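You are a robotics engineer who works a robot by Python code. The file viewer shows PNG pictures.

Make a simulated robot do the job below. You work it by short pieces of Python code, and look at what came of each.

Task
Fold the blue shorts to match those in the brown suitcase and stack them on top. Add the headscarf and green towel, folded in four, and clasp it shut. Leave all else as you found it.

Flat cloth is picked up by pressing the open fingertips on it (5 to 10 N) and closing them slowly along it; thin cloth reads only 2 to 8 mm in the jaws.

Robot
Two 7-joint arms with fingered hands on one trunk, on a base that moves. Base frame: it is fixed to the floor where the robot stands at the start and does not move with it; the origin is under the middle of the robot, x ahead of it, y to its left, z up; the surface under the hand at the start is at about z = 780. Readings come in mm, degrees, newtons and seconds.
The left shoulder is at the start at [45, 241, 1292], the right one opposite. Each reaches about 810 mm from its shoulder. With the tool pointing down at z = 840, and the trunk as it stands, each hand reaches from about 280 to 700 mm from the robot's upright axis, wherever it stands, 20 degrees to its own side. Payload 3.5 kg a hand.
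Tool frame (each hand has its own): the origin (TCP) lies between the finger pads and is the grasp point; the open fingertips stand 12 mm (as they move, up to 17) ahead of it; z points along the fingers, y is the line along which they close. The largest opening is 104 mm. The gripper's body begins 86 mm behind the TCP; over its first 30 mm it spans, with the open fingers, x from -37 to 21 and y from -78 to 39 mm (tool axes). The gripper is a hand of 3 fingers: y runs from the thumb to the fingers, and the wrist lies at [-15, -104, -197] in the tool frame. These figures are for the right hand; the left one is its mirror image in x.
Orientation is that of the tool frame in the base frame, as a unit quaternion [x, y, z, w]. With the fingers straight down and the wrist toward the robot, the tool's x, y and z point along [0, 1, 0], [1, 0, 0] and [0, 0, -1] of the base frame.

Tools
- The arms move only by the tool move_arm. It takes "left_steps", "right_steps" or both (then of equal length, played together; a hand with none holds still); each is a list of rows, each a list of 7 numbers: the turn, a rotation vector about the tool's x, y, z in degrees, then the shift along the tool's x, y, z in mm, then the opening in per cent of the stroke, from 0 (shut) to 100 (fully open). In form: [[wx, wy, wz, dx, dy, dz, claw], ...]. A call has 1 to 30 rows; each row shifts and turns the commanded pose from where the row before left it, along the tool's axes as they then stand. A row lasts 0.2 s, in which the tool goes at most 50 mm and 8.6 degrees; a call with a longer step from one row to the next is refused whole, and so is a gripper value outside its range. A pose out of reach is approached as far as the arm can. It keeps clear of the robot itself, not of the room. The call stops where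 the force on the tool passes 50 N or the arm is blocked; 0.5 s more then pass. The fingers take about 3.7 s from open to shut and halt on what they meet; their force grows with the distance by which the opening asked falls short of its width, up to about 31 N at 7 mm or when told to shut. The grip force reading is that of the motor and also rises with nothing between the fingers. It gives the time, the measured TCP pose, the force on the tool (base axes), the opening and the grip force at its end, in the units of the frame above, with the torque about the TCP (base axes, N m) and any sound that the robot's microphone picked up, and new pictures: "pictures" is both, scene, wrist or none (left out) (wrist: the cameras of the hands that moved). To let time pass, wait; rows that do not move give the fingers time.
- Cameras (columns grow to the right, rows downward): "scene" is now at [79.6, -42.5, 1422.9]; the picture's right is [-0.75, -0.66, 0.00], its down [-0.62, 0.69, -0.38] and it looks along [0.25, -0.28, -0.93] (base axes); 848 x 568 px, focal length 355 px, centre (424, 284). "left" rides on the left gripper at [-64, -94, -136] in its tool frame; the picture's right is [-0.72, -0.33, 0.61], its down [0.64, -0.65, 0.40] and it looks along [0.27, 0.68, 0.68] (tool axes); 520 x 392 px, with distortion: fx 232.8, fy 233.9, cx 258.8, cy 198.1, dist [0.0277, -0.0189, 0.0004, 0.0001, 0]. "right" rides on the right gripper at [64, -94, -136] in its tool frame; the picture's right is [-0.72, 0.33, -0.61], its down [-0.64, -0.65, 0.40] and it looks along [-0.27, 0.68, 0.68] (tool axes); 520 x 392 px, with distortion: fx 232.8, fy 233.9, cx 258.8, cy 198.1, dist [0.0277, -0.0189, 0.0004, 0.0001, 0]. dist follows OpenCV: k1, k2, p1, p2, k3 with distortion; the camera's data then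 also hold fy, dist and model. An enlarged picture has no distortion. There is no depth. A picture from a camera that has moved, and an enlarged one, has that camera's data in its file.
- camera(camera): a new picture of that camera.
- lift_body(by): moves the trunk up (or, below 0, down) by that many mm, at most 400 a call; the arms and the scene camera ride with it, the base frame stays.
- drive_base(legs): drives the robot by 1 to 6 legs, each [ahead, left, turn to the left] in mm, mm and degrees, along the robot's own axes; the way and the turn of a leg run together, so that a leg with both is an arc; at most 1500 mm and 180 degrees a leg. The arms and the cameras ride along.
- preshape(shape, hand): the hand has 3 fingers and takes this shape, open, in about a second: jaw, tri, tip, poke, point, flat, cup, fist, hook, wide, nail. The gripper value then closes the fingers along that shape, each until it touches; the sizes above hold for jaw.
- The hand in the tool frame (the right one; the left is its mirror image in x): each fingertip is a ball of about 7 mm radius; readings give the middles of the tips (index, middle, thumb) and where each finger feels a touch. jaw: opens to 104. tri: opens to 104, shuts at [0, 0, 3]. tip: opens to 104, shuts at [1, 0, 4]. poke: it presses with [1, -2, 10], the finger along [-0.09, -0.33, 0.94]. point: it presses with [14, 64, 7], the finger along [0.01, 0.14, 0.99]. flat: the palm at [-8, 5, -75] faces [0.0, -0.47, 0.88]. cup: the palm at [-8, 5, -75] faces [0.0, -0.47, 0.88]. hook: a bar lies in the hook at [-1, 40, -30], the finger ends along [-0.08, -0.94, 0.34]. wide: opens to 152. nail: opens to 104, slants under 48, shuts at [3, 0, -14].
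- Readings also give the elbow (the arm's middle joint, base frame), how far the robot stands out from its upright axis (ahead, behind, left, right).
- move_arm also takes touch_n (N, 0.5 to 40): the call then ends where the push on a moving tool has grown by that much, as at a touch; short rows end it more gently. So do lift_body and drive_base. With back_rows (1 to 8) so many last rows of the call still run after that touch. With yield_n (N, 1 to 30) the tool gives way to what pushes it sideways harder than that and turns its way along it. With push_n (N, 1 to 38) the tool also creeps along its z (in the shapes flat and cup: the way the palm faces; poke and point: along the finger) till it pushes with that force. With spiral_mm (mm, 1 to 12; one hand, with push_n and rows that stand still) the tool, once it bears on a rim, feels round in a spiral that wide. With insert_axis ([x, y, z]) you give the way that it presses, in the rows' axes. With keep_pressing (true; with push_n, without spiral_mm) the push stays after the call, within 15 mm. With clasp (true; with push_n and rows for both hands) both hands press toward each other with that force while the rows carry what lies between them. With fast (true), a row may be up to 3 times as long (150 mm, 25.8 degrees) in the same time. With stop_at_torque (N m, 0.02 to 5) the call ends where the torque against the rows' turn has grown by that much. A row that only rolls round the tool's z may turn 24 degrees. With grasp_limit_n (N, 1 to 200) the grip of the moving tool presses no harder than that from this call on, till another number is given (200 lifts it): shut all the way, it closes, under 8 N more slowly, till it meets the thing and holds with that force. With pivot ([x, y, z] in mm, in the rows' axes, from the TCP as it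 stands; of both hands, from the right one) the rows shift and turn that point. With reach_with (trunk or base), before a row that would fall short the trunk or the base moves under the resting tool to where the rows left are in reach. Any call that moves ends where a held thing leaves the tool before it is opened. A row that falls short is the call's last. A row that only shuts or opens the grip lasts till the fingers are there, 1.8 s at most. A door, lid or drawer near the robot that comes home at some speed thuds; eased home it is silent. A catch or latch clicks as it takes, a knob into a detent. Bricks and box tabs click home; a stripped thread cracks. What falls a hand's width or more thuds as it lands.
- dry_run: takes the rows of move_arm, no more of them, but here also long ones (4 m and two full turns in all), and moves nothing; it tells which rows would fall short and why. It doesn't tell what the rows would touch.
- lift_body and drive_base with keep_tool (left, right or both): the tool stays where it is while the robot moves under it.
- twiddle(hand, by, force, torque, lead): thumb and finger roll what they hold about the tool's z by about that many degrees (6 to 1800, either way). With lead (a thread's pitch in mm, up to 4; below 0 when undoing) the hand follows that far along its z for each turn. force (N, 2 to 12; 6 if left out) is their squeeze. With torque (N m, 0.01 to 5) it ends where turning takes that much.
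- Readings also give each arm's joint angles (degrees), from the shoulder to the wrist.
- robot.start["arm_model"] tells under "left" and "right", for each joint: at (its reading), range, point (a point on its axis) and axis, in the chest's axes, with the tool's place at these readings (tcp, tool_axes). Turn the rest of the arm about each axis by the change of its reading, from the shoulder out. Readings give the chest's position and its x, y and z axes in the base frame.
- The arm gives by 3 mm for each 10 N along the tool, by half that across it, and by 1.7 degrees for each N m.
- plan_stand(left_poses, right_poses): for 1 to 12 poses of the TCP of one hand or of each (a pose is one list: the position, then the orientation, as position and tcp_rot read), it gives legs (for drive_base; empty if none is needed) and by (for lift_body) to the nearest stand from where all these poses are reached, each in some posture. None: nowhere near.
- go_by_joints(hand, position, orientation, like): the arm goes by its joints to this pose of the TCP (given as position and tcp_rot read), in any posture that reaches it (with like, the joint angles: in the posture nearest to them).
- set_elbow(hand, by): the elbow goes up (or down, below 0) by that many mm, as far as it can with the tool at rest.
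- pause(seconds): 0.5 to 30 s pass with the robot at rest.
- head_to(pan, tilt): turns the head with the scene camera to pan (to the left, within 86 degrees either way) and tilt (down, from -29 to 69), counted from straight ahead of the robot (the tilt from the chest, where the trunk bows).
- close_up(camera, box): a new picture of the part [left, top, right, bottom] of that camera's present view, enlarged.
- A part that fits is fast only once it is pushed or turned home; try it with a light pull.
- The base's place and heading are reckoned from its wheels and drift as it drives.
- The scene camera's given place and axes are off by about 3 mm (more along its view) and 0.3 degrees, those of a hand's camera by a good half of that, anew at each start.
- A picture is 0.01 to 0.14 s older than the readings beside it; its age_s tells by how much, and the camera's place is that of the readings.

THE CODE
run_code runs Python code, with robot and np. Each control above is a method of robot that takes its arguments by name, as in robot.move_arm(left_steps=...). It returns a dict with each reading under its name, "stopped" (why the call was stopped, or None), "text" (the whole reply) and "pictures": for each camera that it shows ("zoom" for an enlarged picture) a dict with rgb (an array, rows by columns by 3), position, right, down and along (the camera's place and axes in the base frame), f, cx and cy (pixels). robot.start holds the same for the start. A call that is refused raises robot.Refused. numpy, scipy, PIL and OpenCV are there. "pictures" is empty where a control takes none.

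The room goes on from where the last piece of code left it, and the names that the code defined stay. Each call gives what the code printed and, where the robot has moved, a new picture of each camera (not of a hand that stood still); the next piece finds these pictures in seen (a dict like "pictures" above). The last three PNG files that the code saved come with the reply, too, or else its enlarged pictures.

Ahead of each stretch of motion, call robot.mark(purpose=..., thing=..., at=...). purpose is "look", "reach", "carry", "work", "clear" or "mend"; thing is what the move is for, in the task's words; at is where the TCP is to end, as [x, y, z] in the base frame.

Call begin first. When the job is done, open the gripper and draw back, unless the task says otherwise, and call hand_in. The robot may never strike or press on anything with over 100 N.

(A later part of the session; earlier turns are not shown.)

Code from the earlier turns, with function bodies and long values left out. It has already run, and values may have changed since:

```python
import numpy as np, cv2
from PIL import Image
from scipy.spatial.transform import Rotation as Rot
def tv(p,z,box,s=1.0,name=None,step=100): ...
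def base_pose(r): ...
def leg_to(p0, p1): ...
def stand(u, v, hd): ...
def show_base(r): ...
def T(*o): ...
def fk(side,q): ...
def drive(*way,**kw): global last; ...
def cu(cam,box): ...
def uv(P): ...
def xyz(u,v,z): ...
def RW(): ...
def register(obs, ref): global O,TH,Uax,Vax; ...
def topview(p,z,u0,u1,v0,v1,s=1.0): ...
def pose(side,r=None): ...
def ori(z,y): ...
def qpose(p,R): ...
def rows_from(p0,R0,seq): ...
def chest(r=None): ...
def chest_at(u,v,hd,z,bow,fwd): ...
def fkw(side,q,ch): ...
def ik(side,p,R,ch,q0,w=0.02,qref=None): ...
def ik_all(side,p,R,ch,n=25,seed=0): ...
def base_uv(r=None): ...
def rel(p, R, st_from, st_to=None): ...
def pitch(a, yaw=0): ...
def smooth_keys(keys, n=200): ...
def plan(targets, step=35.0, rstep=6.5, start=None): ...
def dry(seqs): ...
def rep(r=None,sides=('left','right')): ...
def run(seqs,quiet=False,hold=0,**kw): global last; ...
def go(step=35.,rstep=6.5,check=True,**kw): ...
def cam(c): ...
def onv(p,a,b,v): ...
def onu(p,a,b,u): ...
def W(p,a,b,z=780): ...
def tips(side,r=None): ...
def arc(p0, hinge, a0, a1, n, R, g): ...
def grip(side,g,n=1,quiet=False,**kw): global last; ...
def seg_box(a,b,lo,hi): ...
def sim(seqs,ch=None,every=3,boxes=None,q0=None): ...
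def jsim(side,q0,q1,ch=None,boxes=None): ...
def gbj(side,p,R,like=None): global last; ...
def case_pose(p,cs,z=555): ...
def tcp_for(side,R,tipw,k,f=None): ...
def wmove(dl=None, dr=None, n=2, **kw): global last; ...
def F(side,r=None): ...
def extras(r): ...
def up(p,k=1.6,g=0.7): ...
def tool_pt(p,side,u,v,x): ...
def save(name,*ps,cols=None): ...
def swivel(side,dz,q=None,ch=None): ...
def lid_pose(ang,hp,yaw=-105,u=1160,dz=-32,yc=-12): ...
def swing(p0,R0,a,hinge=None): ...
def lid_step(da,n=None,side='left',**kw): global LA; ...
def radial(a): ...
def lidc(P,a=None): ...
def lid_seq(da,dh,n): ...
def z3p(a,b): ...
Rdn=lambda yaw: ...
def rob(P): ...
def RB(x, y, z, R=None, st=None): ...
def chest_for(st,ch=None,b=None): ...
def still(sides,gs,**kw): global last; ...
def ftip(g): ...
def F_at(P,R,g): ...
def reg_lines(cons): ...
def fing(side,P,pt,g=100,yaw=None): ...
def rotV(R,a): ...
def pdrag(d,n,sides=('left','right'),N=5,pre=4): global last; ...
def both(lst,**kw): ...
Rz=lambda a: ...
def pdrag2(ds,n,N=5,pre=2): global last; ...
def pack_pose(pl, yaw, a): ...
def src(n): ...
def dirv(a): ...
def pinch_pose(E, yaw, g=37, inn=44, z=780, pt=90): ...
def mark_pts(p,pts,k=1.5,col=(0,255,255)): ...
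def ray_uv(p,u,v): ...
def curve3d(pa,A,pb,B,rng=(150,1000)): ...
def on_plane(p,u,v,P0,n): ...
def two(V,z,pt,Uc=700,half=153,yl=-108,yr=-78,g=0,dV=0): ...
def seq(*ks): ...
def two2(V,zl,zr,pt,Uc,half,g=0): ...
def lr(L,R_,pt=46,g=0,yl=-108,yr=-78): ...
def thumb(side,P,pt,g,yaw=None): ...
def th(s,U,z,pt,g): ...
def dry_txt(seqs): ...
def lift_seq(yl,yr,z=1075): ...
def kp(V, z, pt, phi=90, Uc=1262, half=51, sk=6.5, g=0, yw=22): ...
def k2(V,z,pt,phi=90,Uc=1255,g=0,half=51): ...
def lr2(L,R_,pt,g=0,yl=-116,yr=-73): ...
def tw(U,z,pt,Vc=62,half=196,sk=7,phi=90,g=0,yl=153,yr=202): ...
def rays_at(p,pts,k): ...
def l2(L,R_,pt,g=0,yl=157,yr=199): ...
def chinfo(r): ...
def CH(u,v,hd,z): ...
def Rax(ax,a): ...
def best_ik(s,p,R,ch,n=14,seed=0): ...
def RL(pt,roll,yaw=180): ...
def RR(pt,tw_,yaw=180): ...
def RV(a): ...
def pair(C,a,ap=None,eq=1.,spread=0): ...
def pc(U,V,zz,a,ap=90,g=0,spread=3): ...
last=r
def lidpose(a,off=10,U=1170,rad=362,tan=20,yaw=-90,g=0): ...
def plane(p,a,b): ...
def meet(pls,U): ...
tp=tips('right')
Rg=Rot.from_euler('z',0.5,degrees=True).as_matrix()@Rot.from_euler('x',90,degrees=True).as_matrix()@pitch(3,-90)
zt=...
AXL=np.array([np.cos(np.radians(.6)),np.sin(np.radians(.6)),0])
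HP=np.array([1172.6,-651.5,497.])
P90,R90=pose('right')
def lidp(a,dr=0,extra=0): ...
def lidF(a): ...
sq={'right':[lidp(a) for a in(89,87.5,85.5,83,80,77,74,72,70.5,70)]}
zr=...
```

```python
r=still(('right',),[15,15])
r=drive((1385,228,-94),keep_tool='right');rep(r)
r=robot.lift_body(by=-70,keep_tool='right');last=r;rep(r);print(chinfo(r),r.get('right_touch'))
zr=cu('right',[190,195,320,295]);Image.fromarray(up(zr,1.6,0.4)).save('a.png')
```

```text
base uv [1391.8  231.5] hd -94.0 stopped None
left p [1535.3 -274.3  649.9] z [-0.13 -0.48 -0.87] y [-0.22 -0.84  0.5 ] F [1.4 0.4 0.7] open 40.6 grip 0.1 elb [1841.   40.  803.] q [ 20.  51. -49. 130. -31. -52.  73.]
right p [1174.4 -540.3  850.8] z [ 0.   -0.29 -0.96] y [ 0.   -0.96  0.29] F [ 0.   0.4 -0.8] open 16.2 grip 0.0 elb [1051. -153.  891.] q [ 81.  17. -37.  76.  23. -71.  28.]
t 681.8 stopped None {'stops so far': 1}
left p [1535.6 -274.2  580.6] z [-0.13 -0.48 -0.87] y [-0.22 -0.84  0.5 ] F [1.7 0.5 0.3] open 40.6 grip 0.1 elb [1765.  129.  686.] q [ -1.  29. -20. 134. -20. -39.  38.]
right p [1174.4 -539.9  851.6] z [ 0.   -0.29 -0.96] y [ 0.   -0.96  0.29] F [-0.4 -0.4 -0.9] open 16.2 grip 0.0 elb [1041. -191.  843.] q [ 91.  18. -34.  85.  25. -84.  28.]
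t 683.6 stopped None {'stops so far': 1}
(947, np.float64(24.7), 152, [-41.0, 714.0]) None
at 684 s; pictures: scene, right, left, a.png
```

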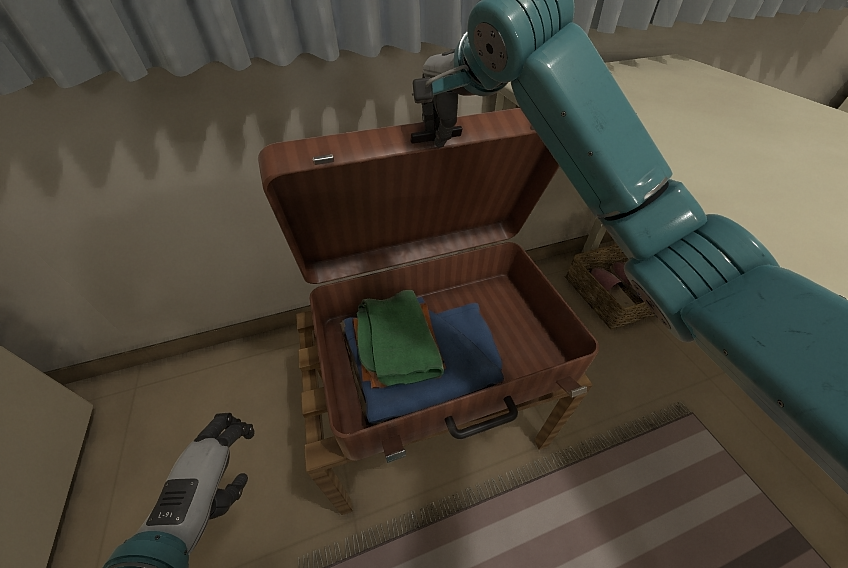

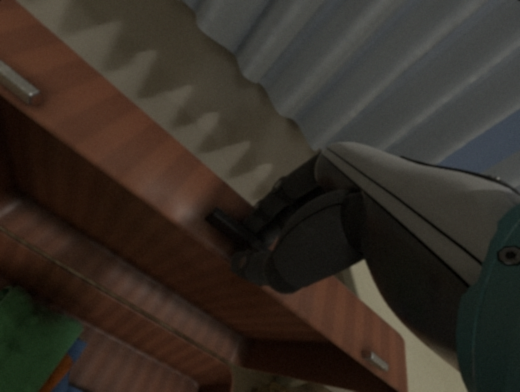

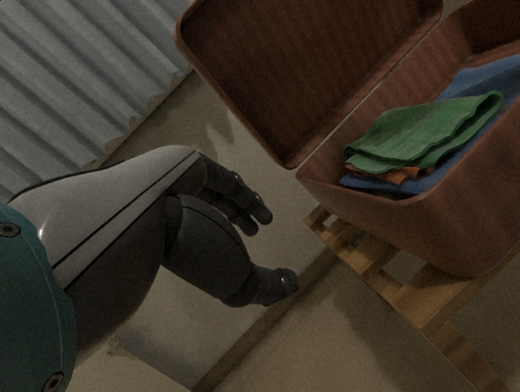

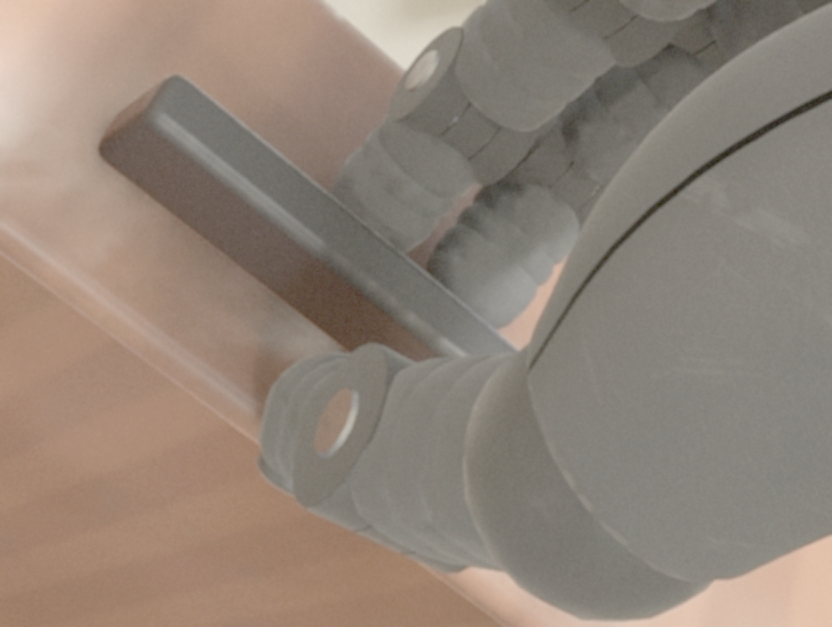

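```python
zs_=cu('scene',[295,230,610,480])
a=up(tv(zs_,498,(880,1460,-680,-220),1.8,None,step=20),1,0.5);Image.fromarray(a).save('a.png')
P70,R70=pose('right')
def lidp(a,dr=0,extra=0,g=0):
    M=Rax(AXL,a-70);P=HP+M@(P70-HP);rad=Rax(AXL,a-90)@np.array([0,0,1.])
    return P+dr*rad,Rax(AXL,extra)@M@R70,g
print(lidp(0)[0])
sq={'right':[lidp(a) for a in np.arange(67,-0.1,-3.35)]}
sim(sq,every=2);print(dry_txt(sq)['text'])
```

```text
[1171.7 -280.1  513.4]
right 0 q [ 86.  21. -34.  94.  23. -84.  31.] err 0.0 elbow [1028. -178.  823.] clear 190
right 2 q [ 76.  27. -33. 110.  17. -82.  36.] err 0.0 elbow [1004. -143.  784.] clear 161
right 4 q [ 65.  31. -33. 123.   9. -78.  41.] err 0.0 elbow [ 985. -100.  750.] clear 142
right 6 q [ 52.  35. -33. 131.  -4. -71.  47.] err 0.0 elbow [972. -48. 722.] clear 129
right 8 q [ 37.  37. -33. 135. -21. -60.  54.] err 0.0 elbow [967.  11. 700.] clear 124
right 10 q [ 23.  36. -32. 133. -42. -47.  66.] err 0.0 elbow [975.  73. 685.] clear 132
right 12 q [ 12.  33. -30. 127. -72. -38.  88.] err 0.0 elbow [991. 121. 679.] clear 148
right 14 q [  12.   35.  -38.  116. -100.  -46.  116.] err 0.0 elbow [983. 125. 684.] clear 140
right 16 q [  15.   34.  -45.  101. -115.  -59.  132.] err 0.0 elbow [991. 114. 678.] clear 148
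right 18 q [  19.   29.  -50.   82. -126.  -72.  145.] err 0.0 elbow [1016.   95.  663.] clear 173
right 20 q [  26.   19.  -54.   54. -132.  -89.  157.] err 0.0 elbow [1065.   59.  646.] clear 222
right min clear 124 max err 0.0 min margin 9 q end [  26.   19.  -54.   54. -132.  -89.  157.] elbow [1065.   59.  646.]
every row is in reach
right fingertips at the last pose, as now bent (base frame): [[910.0, -729.0, 528.0], [895.0, -720.0, 529.0], [906.0, -724.0, 499.0]]
at 684 s; pictures: scene, a.png
```

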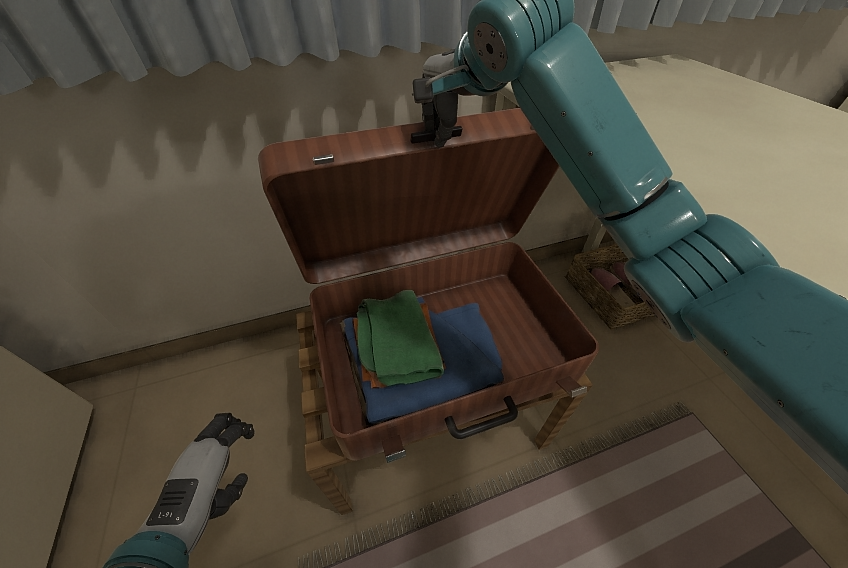

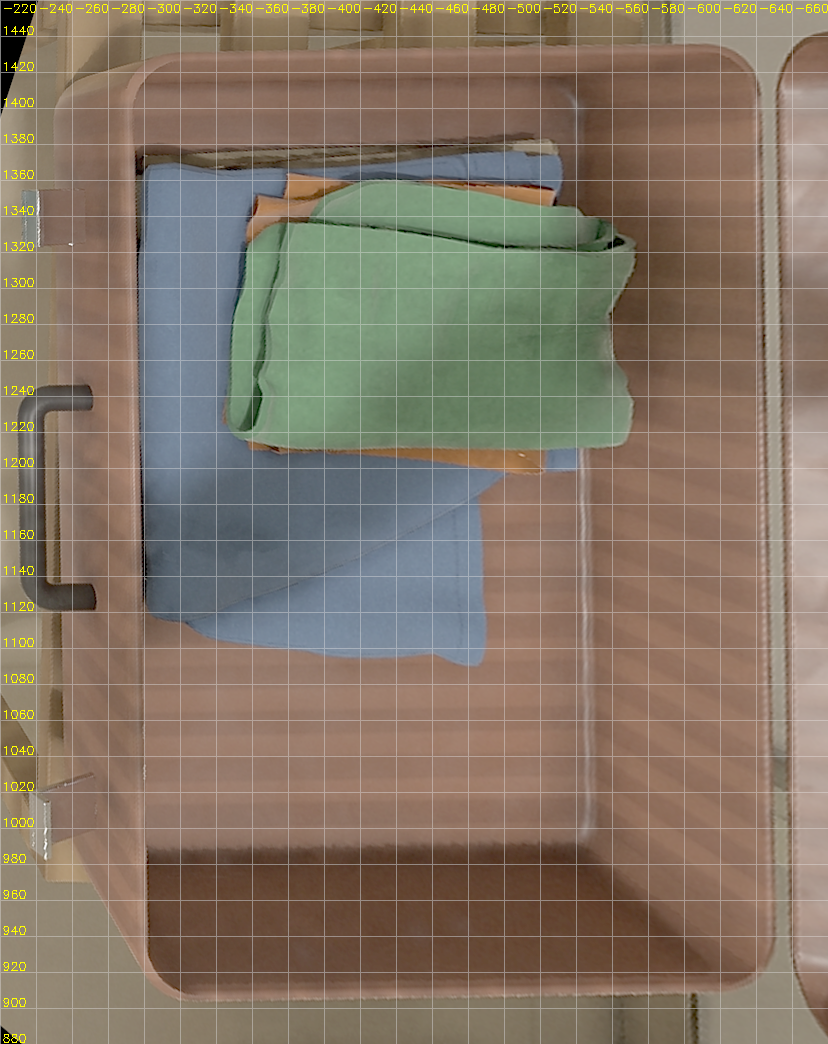

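```python
r=still(('right',),[6,0,0]);print(r.get('right_touch'),r['right_opening'])
HP=np.array([1172.6,-652.5,497.])
sq={'right':[lidp(a,dr=-2.5*(70-a)/70) for a in(69,67,64,61,57.5,54,50.5,47,43.5,40.5,38,36,35)]}
if dry(sq):
    r=run(sq,hold=3);print(lidF(35),r.get('right_touch'))
    zr=cu('right',[190,195,320,295]);Image.fromarray(up(zr,1.6,0.4)).save('a.png')
```

```text
[[6.1, 5.4, 3.2], [-11.2, 5.8, 3.2], [0.3, -2.9, 0.7]] 10.4
DRY: every row is in reach
right p [1172.3 -355.3  724.9] z [ 0.01 -0.79 -0.62] y [-0.01 -0.62  0.79] F [-4.2  2.2  2.1] open 10.4 grip 15.6 elb [968.  59. 690.] q [ 26.  37. -33. 135. -37. -51.  63.]
t 688.9 stopped None {'left_mean force': [1.64, -0.28, 0.41], 'right_mean force': [-2.8, 3.53, 1.79], 'right_touch': [[6.6, 4.2, 2.5], [-11.1, 4.9, 3.7], [-0.1, -3.0, 1.5]], "right joints allow a turn about the tool's z of": [70.0, -310.0], 'stops so far': 1}
{'lat': np.float64(-4.1), 'rad': np.float64(2.6), 'tan': np.float64(0.4)} [[6.6, 4.2, 2.5], [-11.1, 4.9, 3.7], [-0.1, -3.0, 1.5]]
at 689 s; pictures: scene, right, a.png
```

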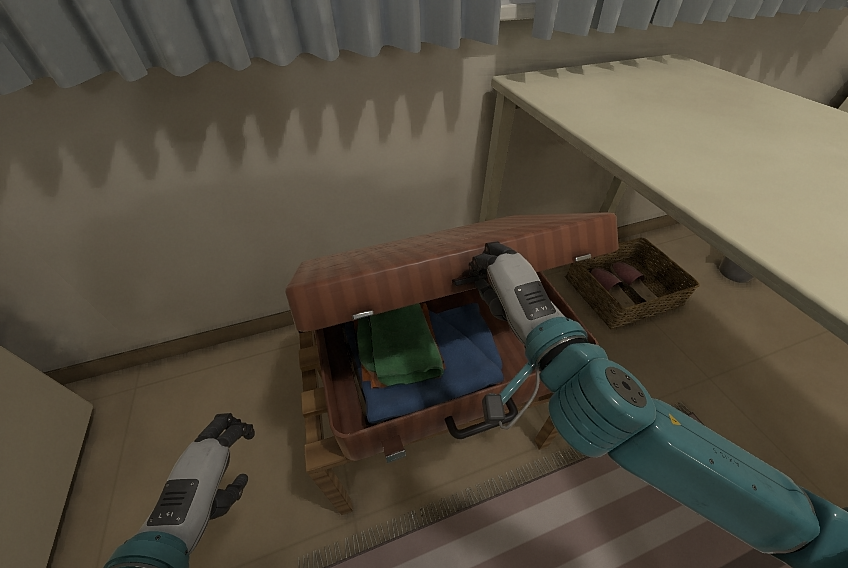

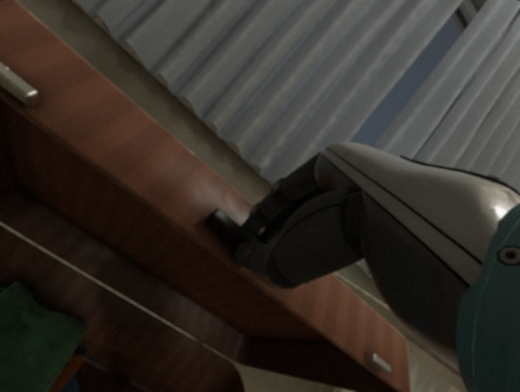

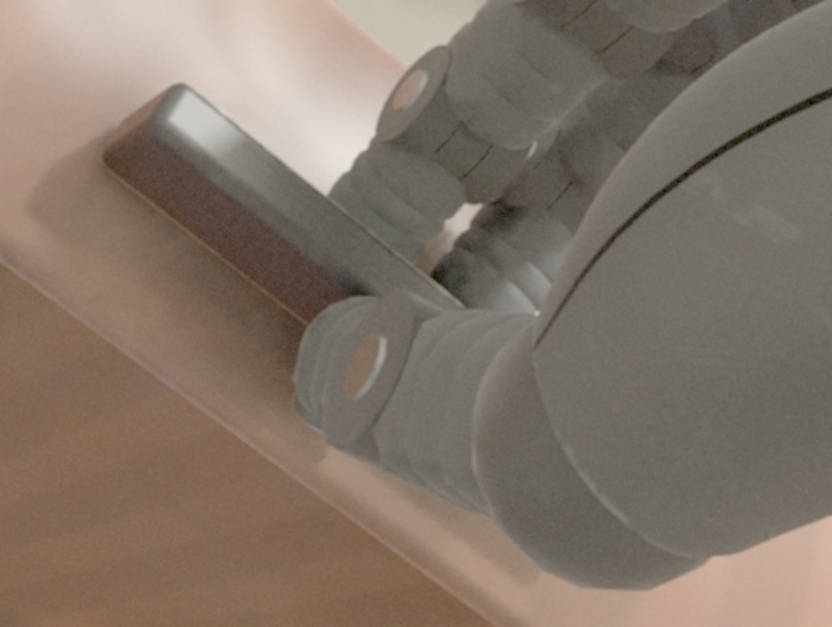

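```python
def lp2(a):
    P,R,g=lidp(a,dr=-1.0);return P+np.array([-2.*(35-a)/35-0.5,0,0]),R,g
sq={'right':[lp2(a) for a in(34,32,29,25.5,22,18.5,15,12,9,6.5,5,4)]}
sim(sq,every=0)
if dry(sq):
    r=run(sq,hold=3);print(lidF(4),r.get('right_touch'))
    zr=cu('right',[190,195,320,295]);zs_=cu('scene',[310,330,630,500])
    Image.fromarray(up(zr,1.6,0.4)).save('a.png');Image.fromarray(up(zs_,1.4,0.45)).save('b.png')
```

```text
right min clear 128 max err 0.0 min margin 11 q end [  22.   25.  -52.   72. -128.  -79.  150.] elbow [1031.   81.  656.]
DRY: every row is in reach
right p [1170.8 -282.7  536. ] z [ 0.02 -0.99 -0.12] y [-0.   -0.12  0.99] F [-1.2 -0.3  1.4] open 10.4 grip 16.0 elb [1041.   90.  653.] q [  20.   23.  -47.   71. -133.  -77.  152.]
t 692.0 stopped None {'left_mean force': [1.61, -0.35, 0.49], 'right_mean force': [-1.11, 0.52, 1.3], 'right_touch': [[6.6, 5.0, 4.5], [-10.3, 5.5, 3.1], [1.1, -2.8, 0.9]], "right joints allow a turn about the tool's z of": [40.0, -150.0], 'stops so far': 1}
{'lat': np.float64(-1.2), 'rad': np.float64(0.1), 'tan': np.float64(1.3)} [[6.6, 5.0, 4.5], [-10.3, 5.5, 3.1], [1.1, -2.8, 0.9]]
at 692 s; pictures: scene, right, a.png, b.png
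```

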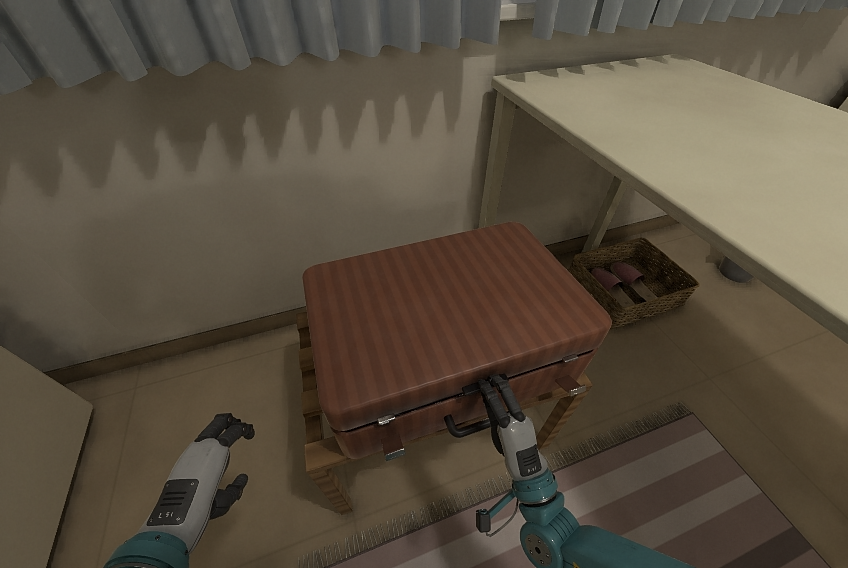

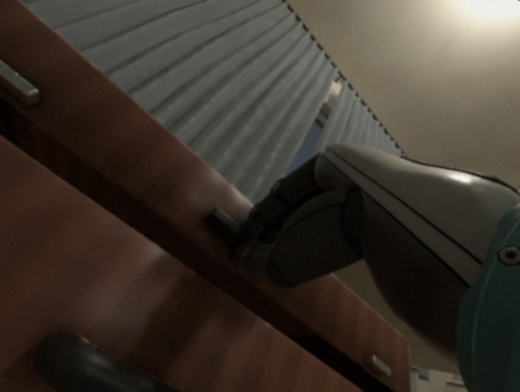

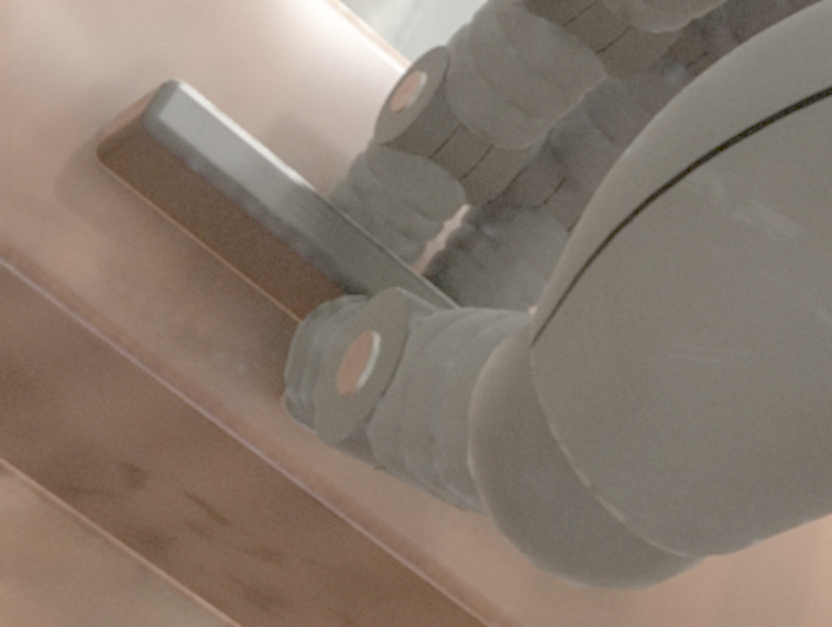

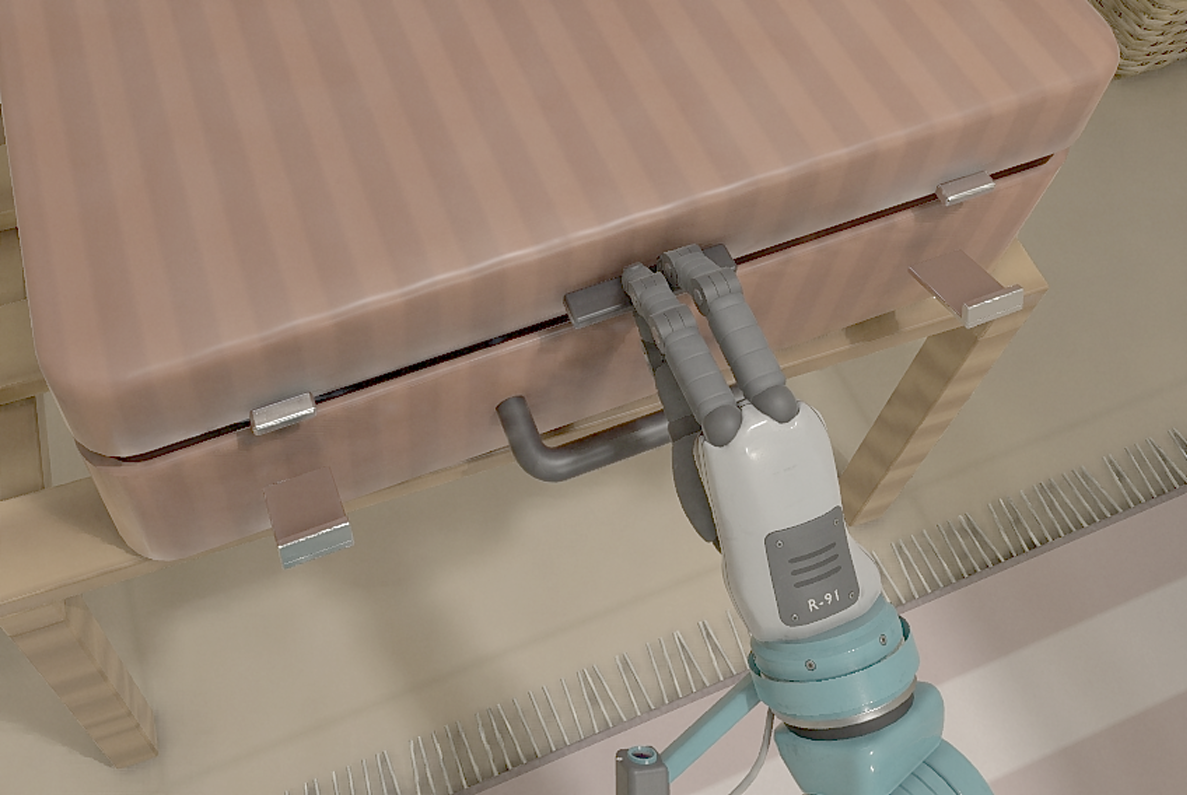

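```python
sq={'right':[lp2(a) for a in(3.2,2.4,1.7,1.1,0.6,0.2,-0.2,-0.6)]}
if dry(sq):
    r=run(sq,touch_n=5);print(lidF(0),r.get('right_touch'))
    zs_=cu('scene',[310,340,630,500]);zr=cu('right',[0,0,300,392]);zl=cu('left',[330,100,520,330])
    save('a.png',up(zr,1.6,0.4),up(zl,1.6,0.4));Image.fromarray(up(zs_,1.4,0.45)).save('b.png')
```

```text
DRY: every row is in reach
right p [1170.6 -281.1  517.2] z [ 0.01 -1.   -0.06] y [-0.01 -0.06  1.  ] F [-1.8 -4.2  2.8] open 10.4 grip 15.9 elb [1065.   68.  645.] q [  24.   18.  -49.   56. -135.  -86.  158.]
t 694.0 stopped stopped in row 7 (right hand): the force on the tool changed by as much as was asked; the commanded pose now lies on the row's line, as far along as the tool got {'right_touch': [[6.5, 5.0, 2.9], [-10.8, 5.9, 3.2], [1.1, -1.9, 0.9]], "right joints allow a turn about the tool's z of": [30.0, -150.0], 'stops so far': 1, 'stopped in row 7 (right hand)': "the force on the tool changed by as much as was asked; the commanded pose now lies on the row's line, as far along as the tool got"}
{'lat': np.float64(-1.9), 'rad': np.float64(-4.1), 'tan': np.float64(2.8)} [[6.5, 5.0, 2.9], [-10.8, 5.9, 3.2], [1.1, -1.9, 0.9]]
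at 694 s; pictures: scene, right, v200_a.png, b.png
```

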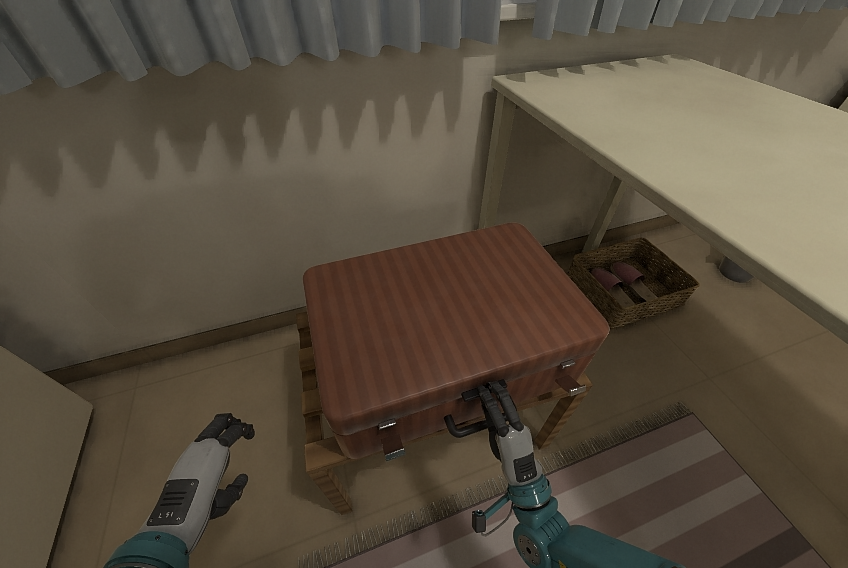

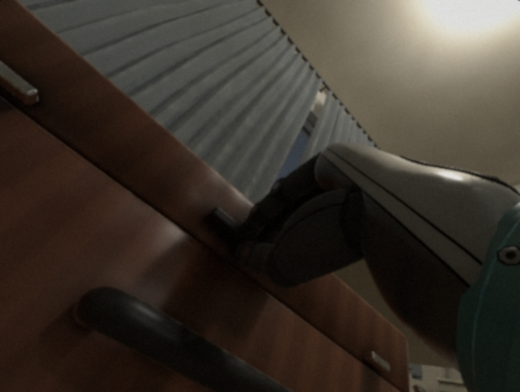

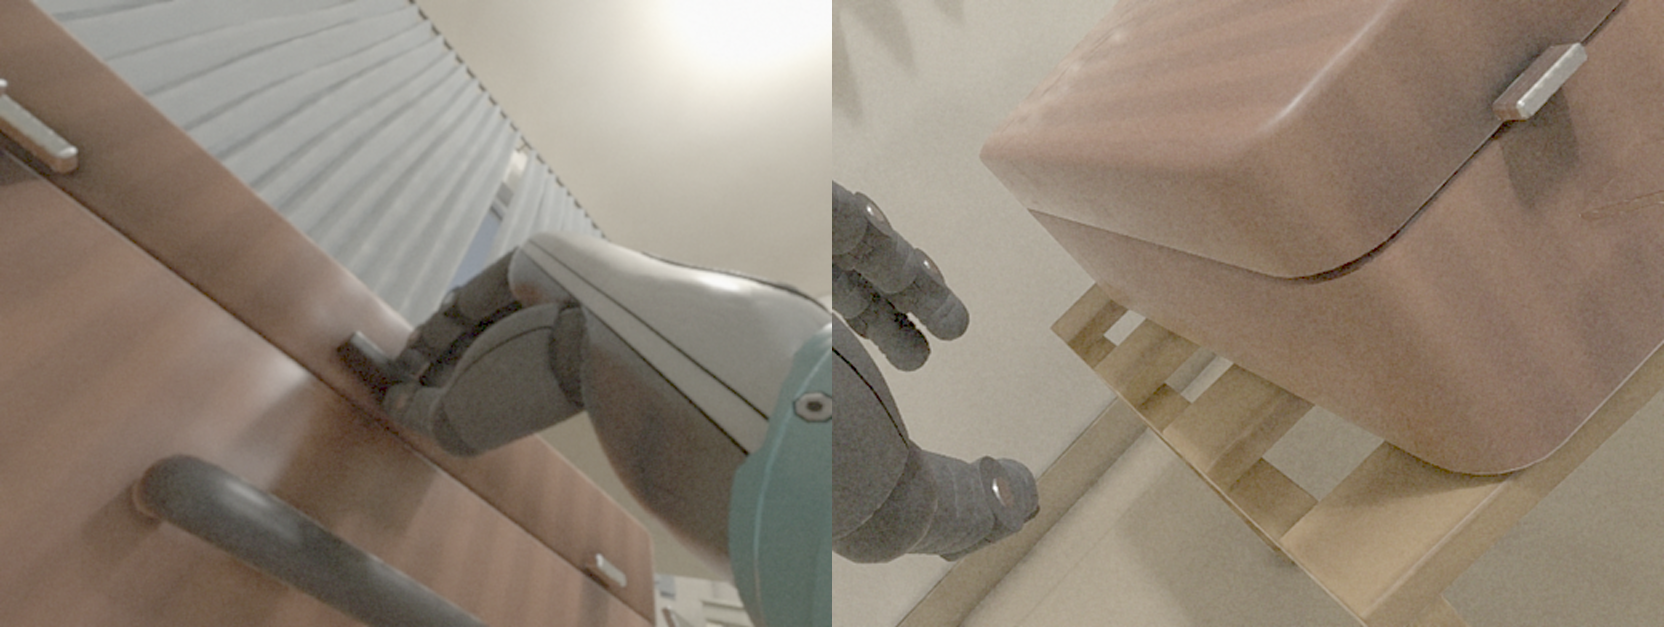

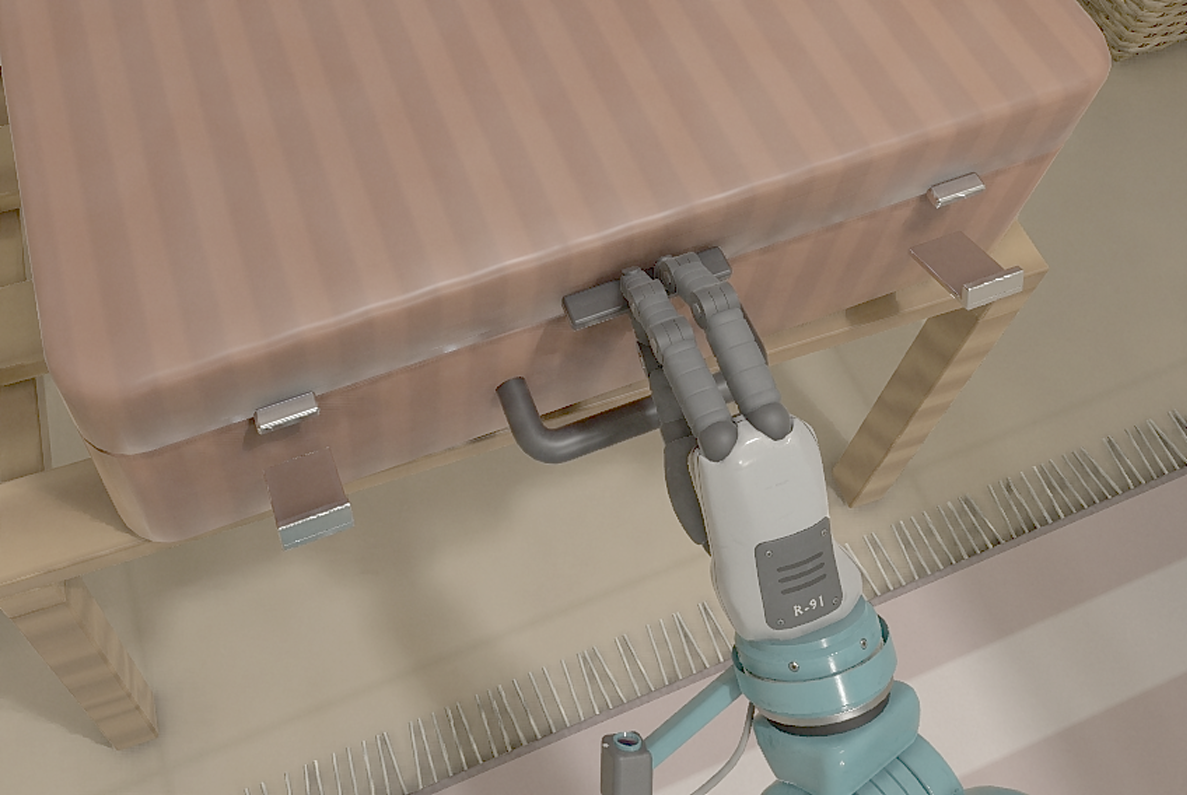

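```python
for nm,pts in(('hinge',[(262,466),(331,447)]),):
    for a,b_ in pts: print(nm,on_plane(zs_,a/1.4,b_/1.4,[0,-290,0],np.array([0,1.,0])).round(1))
print('keeper',T((zs_,258/1.4,422/1.4),(zl,(1520-832)/1.6,107/1.6)),T((zs_,316/1.4,404/1.4),(zl,(1580-832)/1.6,46/1.6)))
print('hinge L',T((zs_,262/1.4,466/1.4),(zl,(1583-832)/1.6,215/1.6)))
def thm(side,P,pt=18,yaw=None,g=100):
    R=pitch(pt,(-102 if side=='left' else -88) if yaw is None else yaw);return np.array(P,float)-R@np.array([0,-60,2.]),R,g
Rs3=pitch(88,-72)
keys={'right':[((1170,-272,519),pose('right')[1],22),((1172,-245,535),pitch(10,-88),34),((1190,-250,600),pitch(34,-82),44),((1235,-330,640),pitch(66,-76),54),((1268,-400,600),Rs3,60)],
      'left':[((1530,-268,578),pitch(58,-105),44),((1510,-250,572),pitch(52,-105),54),((1460,-225,555),pitch(38,-104),74),((1390,-215,535),pitch(24,-103),94),thm('left',(1342,-205,458))]}
sq=plan(keys,step=22,rstep=5.5);print(len(sq['left']));qe=sim(sq,every=4);print(dry_txt(sq)['text'])
```

```text
hinge [1355.6 -290.   447.5]
hinge [1322.  -290.   443.5]
keeper (array([1352.4, -285.6,  508. ]), [0.7, 0.7]) (array([1326.3, -285.5,  508.2]), [0.5, 0.5])
hinge L (array([1355.3, -283.7,  463. ]), [0.5, 0.5])
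17
right 0 q [  19.   23.  -49.   67. -134.  -82.  154.] err 0.0 elbow [1045.   94.  651.] clear 202
right 4 q [   5.   38.  -42.  109. -114.  -50.  130.] err 0.0 elbow [975. 154. 696.] clear 132
right 8 q [ 16.  45. -43. 131. -52. -43.  78.] err 0.0 elbow [943. 106. 710.] clear 100
right 12 q [ 48.  41. -51. 130.   1. -64.  51.] err 0.0 elbow [950. -20. 724.] clear 107
right 16 q [ 67.  26. -55. 102.  28. -72.  35.] err 0.0 elbow [1015. -115.  741.] clear 172
right min clear 95 max err 0.0 min margin 11 q end [ 67.  26. -55. 102.  28. -72.  35.] elbow [1015. -115.  741.]
left 0 q [ -7.  23. -19. 133. -29. -30.  39.] err 0.0 elbow [1739.  161.  685.] clear 732
left 4 q [-19.  -5. -11. 121. -45.   7.  33.] err 0.0 elbow [1599.  233.  702.] clear 689
left 8 q [-19. -21.  -5. 106. -42.  34.  18.] err 0.0 elbow [1520.  226.  717.] clear 644
left 12 q [-13. -22.  -8.  88. -27.  49.  -1.] err 0.0 elbow [1514.  200.  701.] clear 597
left 16 q [ -2. -22. -12.  67. -15.  62. -15.] err 0.0 elbow [1509.  152.  678.] clear 545
left min clear 545 max err 0.0 min margin 1 q end [ -2. -22. -12.  67. -15.  62. -15.] elbow [1509.  152.  678.]
every row is in reach
left fingertips at the last pose, as now bent (base frame): [[1070.0, -749.0, 541.0], [1083.0, -760.0, 542.0], [1086.0, -739.0, 488.0]]
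right fingertips at the last pose, as now bent (base frame): [[943.0, -884.0, 596.0], [927.0, -882.0, 596.0], [940.0, -866.0, 598.0]]
at 694 s; pictures: scene
```

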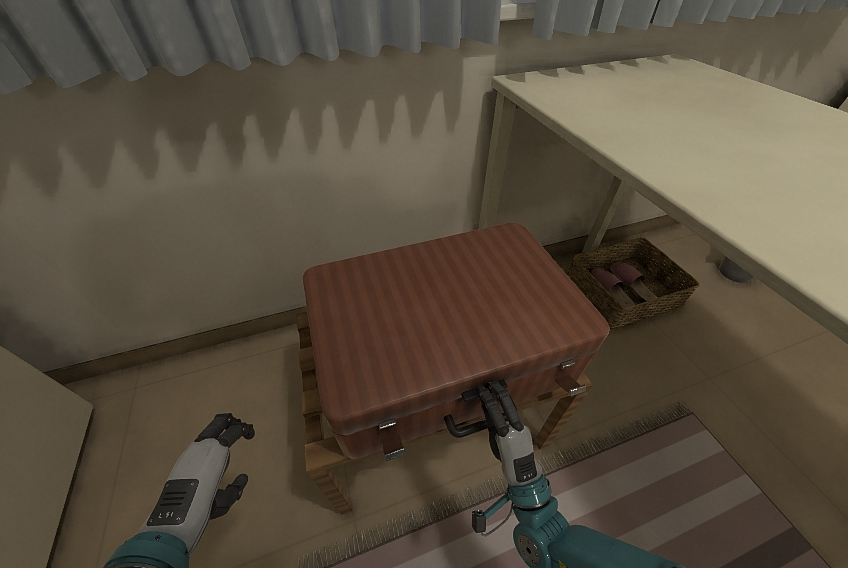

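```python
robot.mark(purpose='reach',thing='left latch of the brown suitcase',at=list(xyz(*thm('left',(1339,-245,455))[0])))
r=still(('right',),[18,18])
keys['left'][-1]=thm('left',(1341,-205,452))
sq=plan(keys,step=22,rstep=5.5)
r=run(sq,hold=2)
zl=cu('left',[240,200,440,370]);zs_=cu('scene',[355,400,445,480])
save('a.png',up(zl,1.45,0.4),up(zs_,1.0,0.45));print(tips('left'),tips('right'))
```

```text
right p [1267.7 -400.9  599.5] z [ 0.02 -0.03 -1.  ] y [ 0.31 -0.95  0.03] F [ 0.3 -0.2 -0.4] open 60.6 grip 0.0 elb [1027. -108.  728.] q [ 64.  24. -50. 101.  26. -74.  31.]
left p [1337.3 -221.4  509.8] z [-0.2  -0.93 -0.31] y [-0.06 -0.3   0.95] F [2.3 1.7 0.6] open 100.9 grip 0.1 elb [1604.   80.  638.] q [  15.    1.  -57.   65. -135.  -72.  133.]
t 700.0 stopped None {'left_mean force': [2.89, 0.43, 0.6], 'right_mean force': [-0.19, -0.73, -0.56], "left joints allow a turn about the tool's z of": [110.0, 0.0], "right joints allow a turn about the tool's z of": [100.0, -120.0], 'stops so far': 1}
[[1326.7 -240.8  563.2]
 [1343.4 -244.9  563.8]
 [1340.9 -205.8  452.8]] [[1285.  -434.5  596.3]
 [1268.7 -440.4  597.7]
 [1255.6 -364.3  595.3]]
at 700 s; pictures: scene, right, left, v201_a.png
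```

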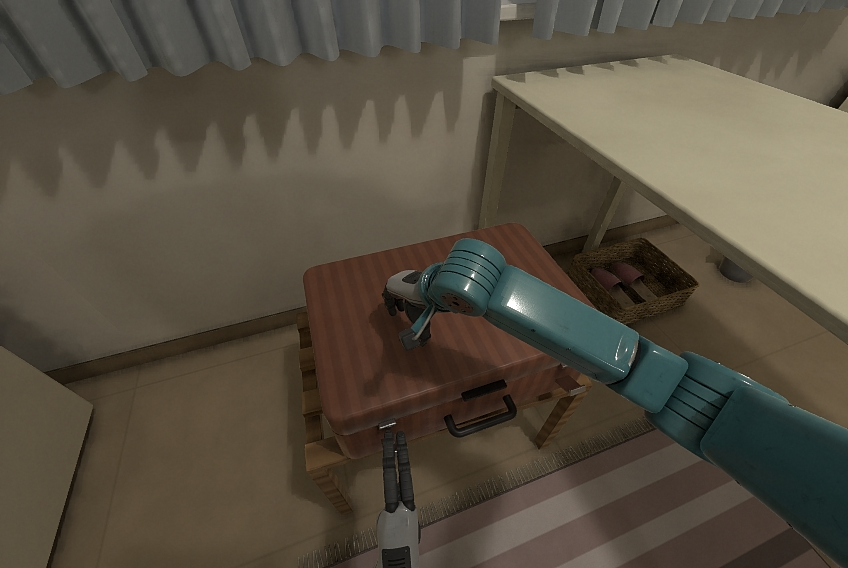

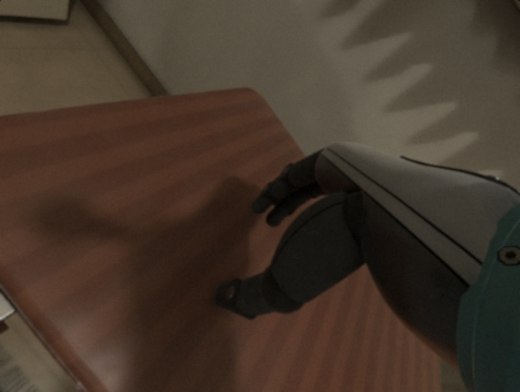

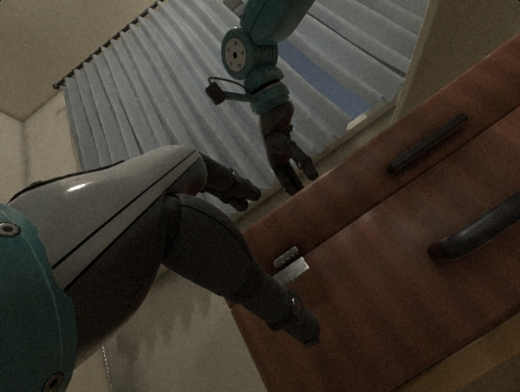

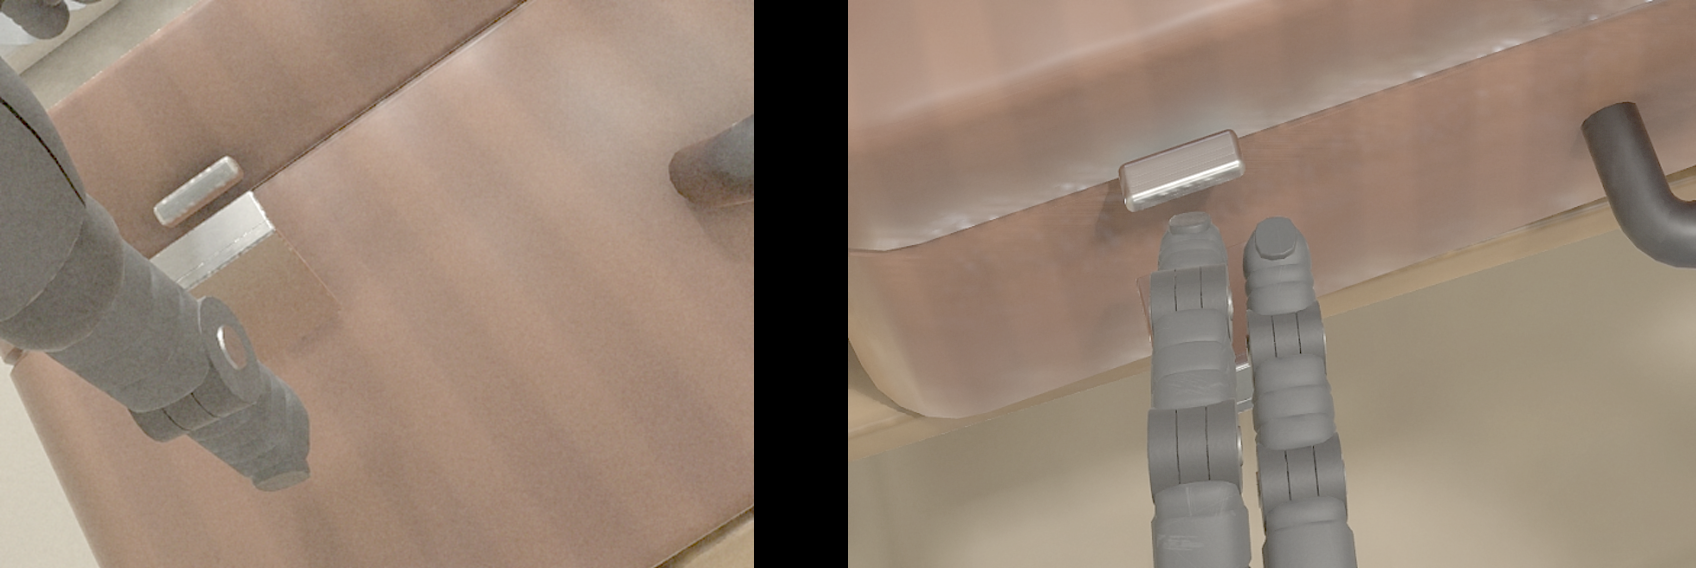

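```python
ex=np.array([1.,0,0])
for nm,p_ in(('outer corner',(273,232)),('hook top',(250,192)),('hinge end',(340,308)),('keeper r',(237,167))):
    print(nm,[on_plane(zl,p_[0]/1.45,p_[1]/1.45,[U_,0,0],ex).round(1) for U_ in((1322.5,1324) if nm!='keeper r' else (1326,1327.5))])
robot.mark(purpose='work',thing='lid of the brown suitcase',at=list(xyz(1268,-400,570)))
r=go(right=[((1268,-400,578),Rs3,60)],step=12,check=False)
r=still(('right',),[60]*12,push_n=18,keep_pressing=True);rep(r,('right',));print(tips('right'))
```

```text
outer corner [array([1322.5, -230.6,  480.2]), array([1324. , -247.9,  482. ])]
hook top [array([1322.5, -239.2,  491. ]), array([1324. , -257.4,  493.8])]
hinge end [array([1322.5, -267.2,  461. ]), array([1324. , -288.1,  460.8])]
keeper r [array([1326. , -293.3,  507.4]), array([1327.5, -312.4,  511. ])]
right p [1268.1 -399.8  578.1] z [ 0.01 -0.03 -1.  ] y [ 0.31 -0.95  0.04] F [-0.9  0.2 -0.2] open 60.6 grip 0.0 elb [1026. -103.  724.] q [ 62.  24. -52.  99.  24. -70.  32.]
t 700.8 stopped None {"right joints allow a turn about the tool's z of": [110.0, -110.0], 'stops so far': 1}
right p [1268.9 -401.1  573.5] z [ 0.   -0.03 -1.  ] y [ 0.31 -0.95  0.03] F [-1.9  1.4 18. ] open 62.9 grip 0.0 elb [1029. -103.  724.] q [ 62.  23. -52.  98.  24. -70.  31.]
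t 703.7 stopped None {'left_mean force': [2.88, 0.46, 0.78], 'right_mean force': [-0.78, 0.92, 15.42], 'right_still pressing with': 18, 'right_touch': [None, None, [5.0, -45.3, 11.3]], "right joints allow a turn about the tool's z of": [130.0, -110.0], 'stops so far': 1}
[[1286.3 -434.7  570.2]
 [1270.  -440.5  571.6]
 [1256.9 -363.2  568.3]]
at 704 s; pictures: scene, right
```

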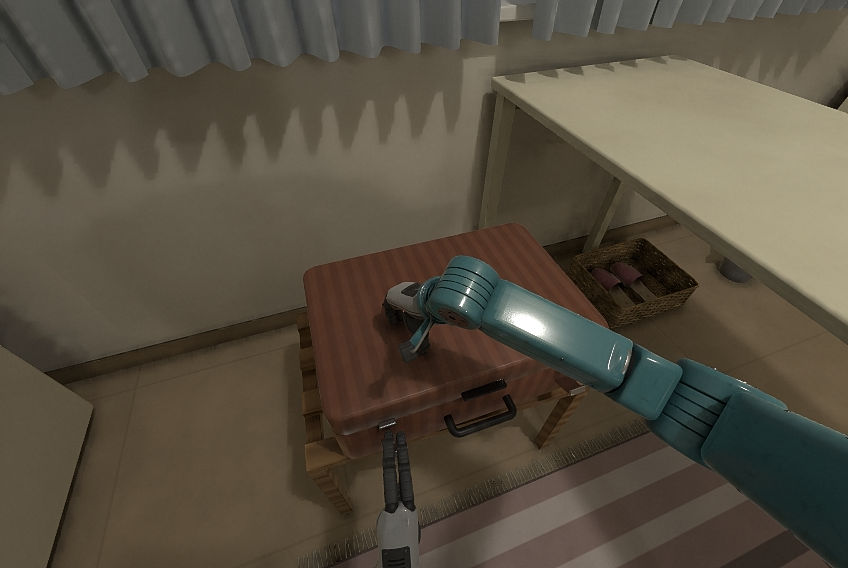

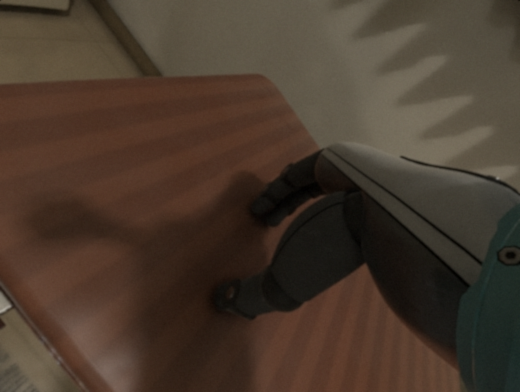

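```python
def fl(th,U,H,rad=35,off=10):
    t=np.radians(th);return np.array([U,H[0]+rad*np.sin(t)+off*np.cos(t),H[1]+rad*np.cos(t)-off*np.sin(t)])
HL=(-283.5,466.)
robot.mark(purpose='work',thing='left latch of the brown suitcase',at=list(xyz(*thm('left',fl(0,1339,HL))[0])))
r=go(left=[thm('left',(1340,-232,455)),thm('left',(1339.5,-245,461))],step=10,check=True)
sq=plan({'left':[thm('left',fl(t,1339.5,HL)) for t in(68,55,42,30,20,12)]},step=5)
r=run(sq,touch_n=7);print(tips('left'),r.get('left_touch'))
zl=cu('left',[240,200,440,370]);save('a.png',up(zl,2,0.4))
```

```text
DRY: every row is in reach
left p [1336.2 -262.2  518.6] z [-0.2  -0.93 -0.31] y [-0.06 -0.3   0.95] F [1.9 2.1 0.4] open 100.9 grip 0.1 elb [1602.   57.  636.] q [  20.    1.  -56.   65. -133.  -68.  133.]
t 705.9 stopped None {'right_still pressing with': 18, 'right_touch': [None, None, [3.3, -44.2, 11.4]], "left joints allow a turn about the tool's z of": [110.0, -10.0], 'stops so far': 1}
left p [1335.4 -282.2  555.3] z [-0.2  -0.93 -0.31] y [-0.06 -0.3   0.95] F [2.2 2.3 0.4] open 99.8 grip 0.1 elb [1614.   58.  636.] q [  19.    3.  -54.   76. -130.  -60.  127.]
t 708.2 stopped None {'left_touch': [None, None, [0.6, -57.0, 7.6]], 'right_still pressing with': 18, 'right_touch': [None, None, [3.7, -43.8, 10.0]], "left joints allow a turn about the tool's z of": [110.0, -20.0], 'stops so far': 1}
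[[1324.8 -301.6  608.7]
 [1341.5 -305.8  609.3]
 [1339.3 -264.7  498.1]] [None, None, [0.6, -57.0, 7.6]]
at 708 s; pictures: scene, left, v202_a.png
```

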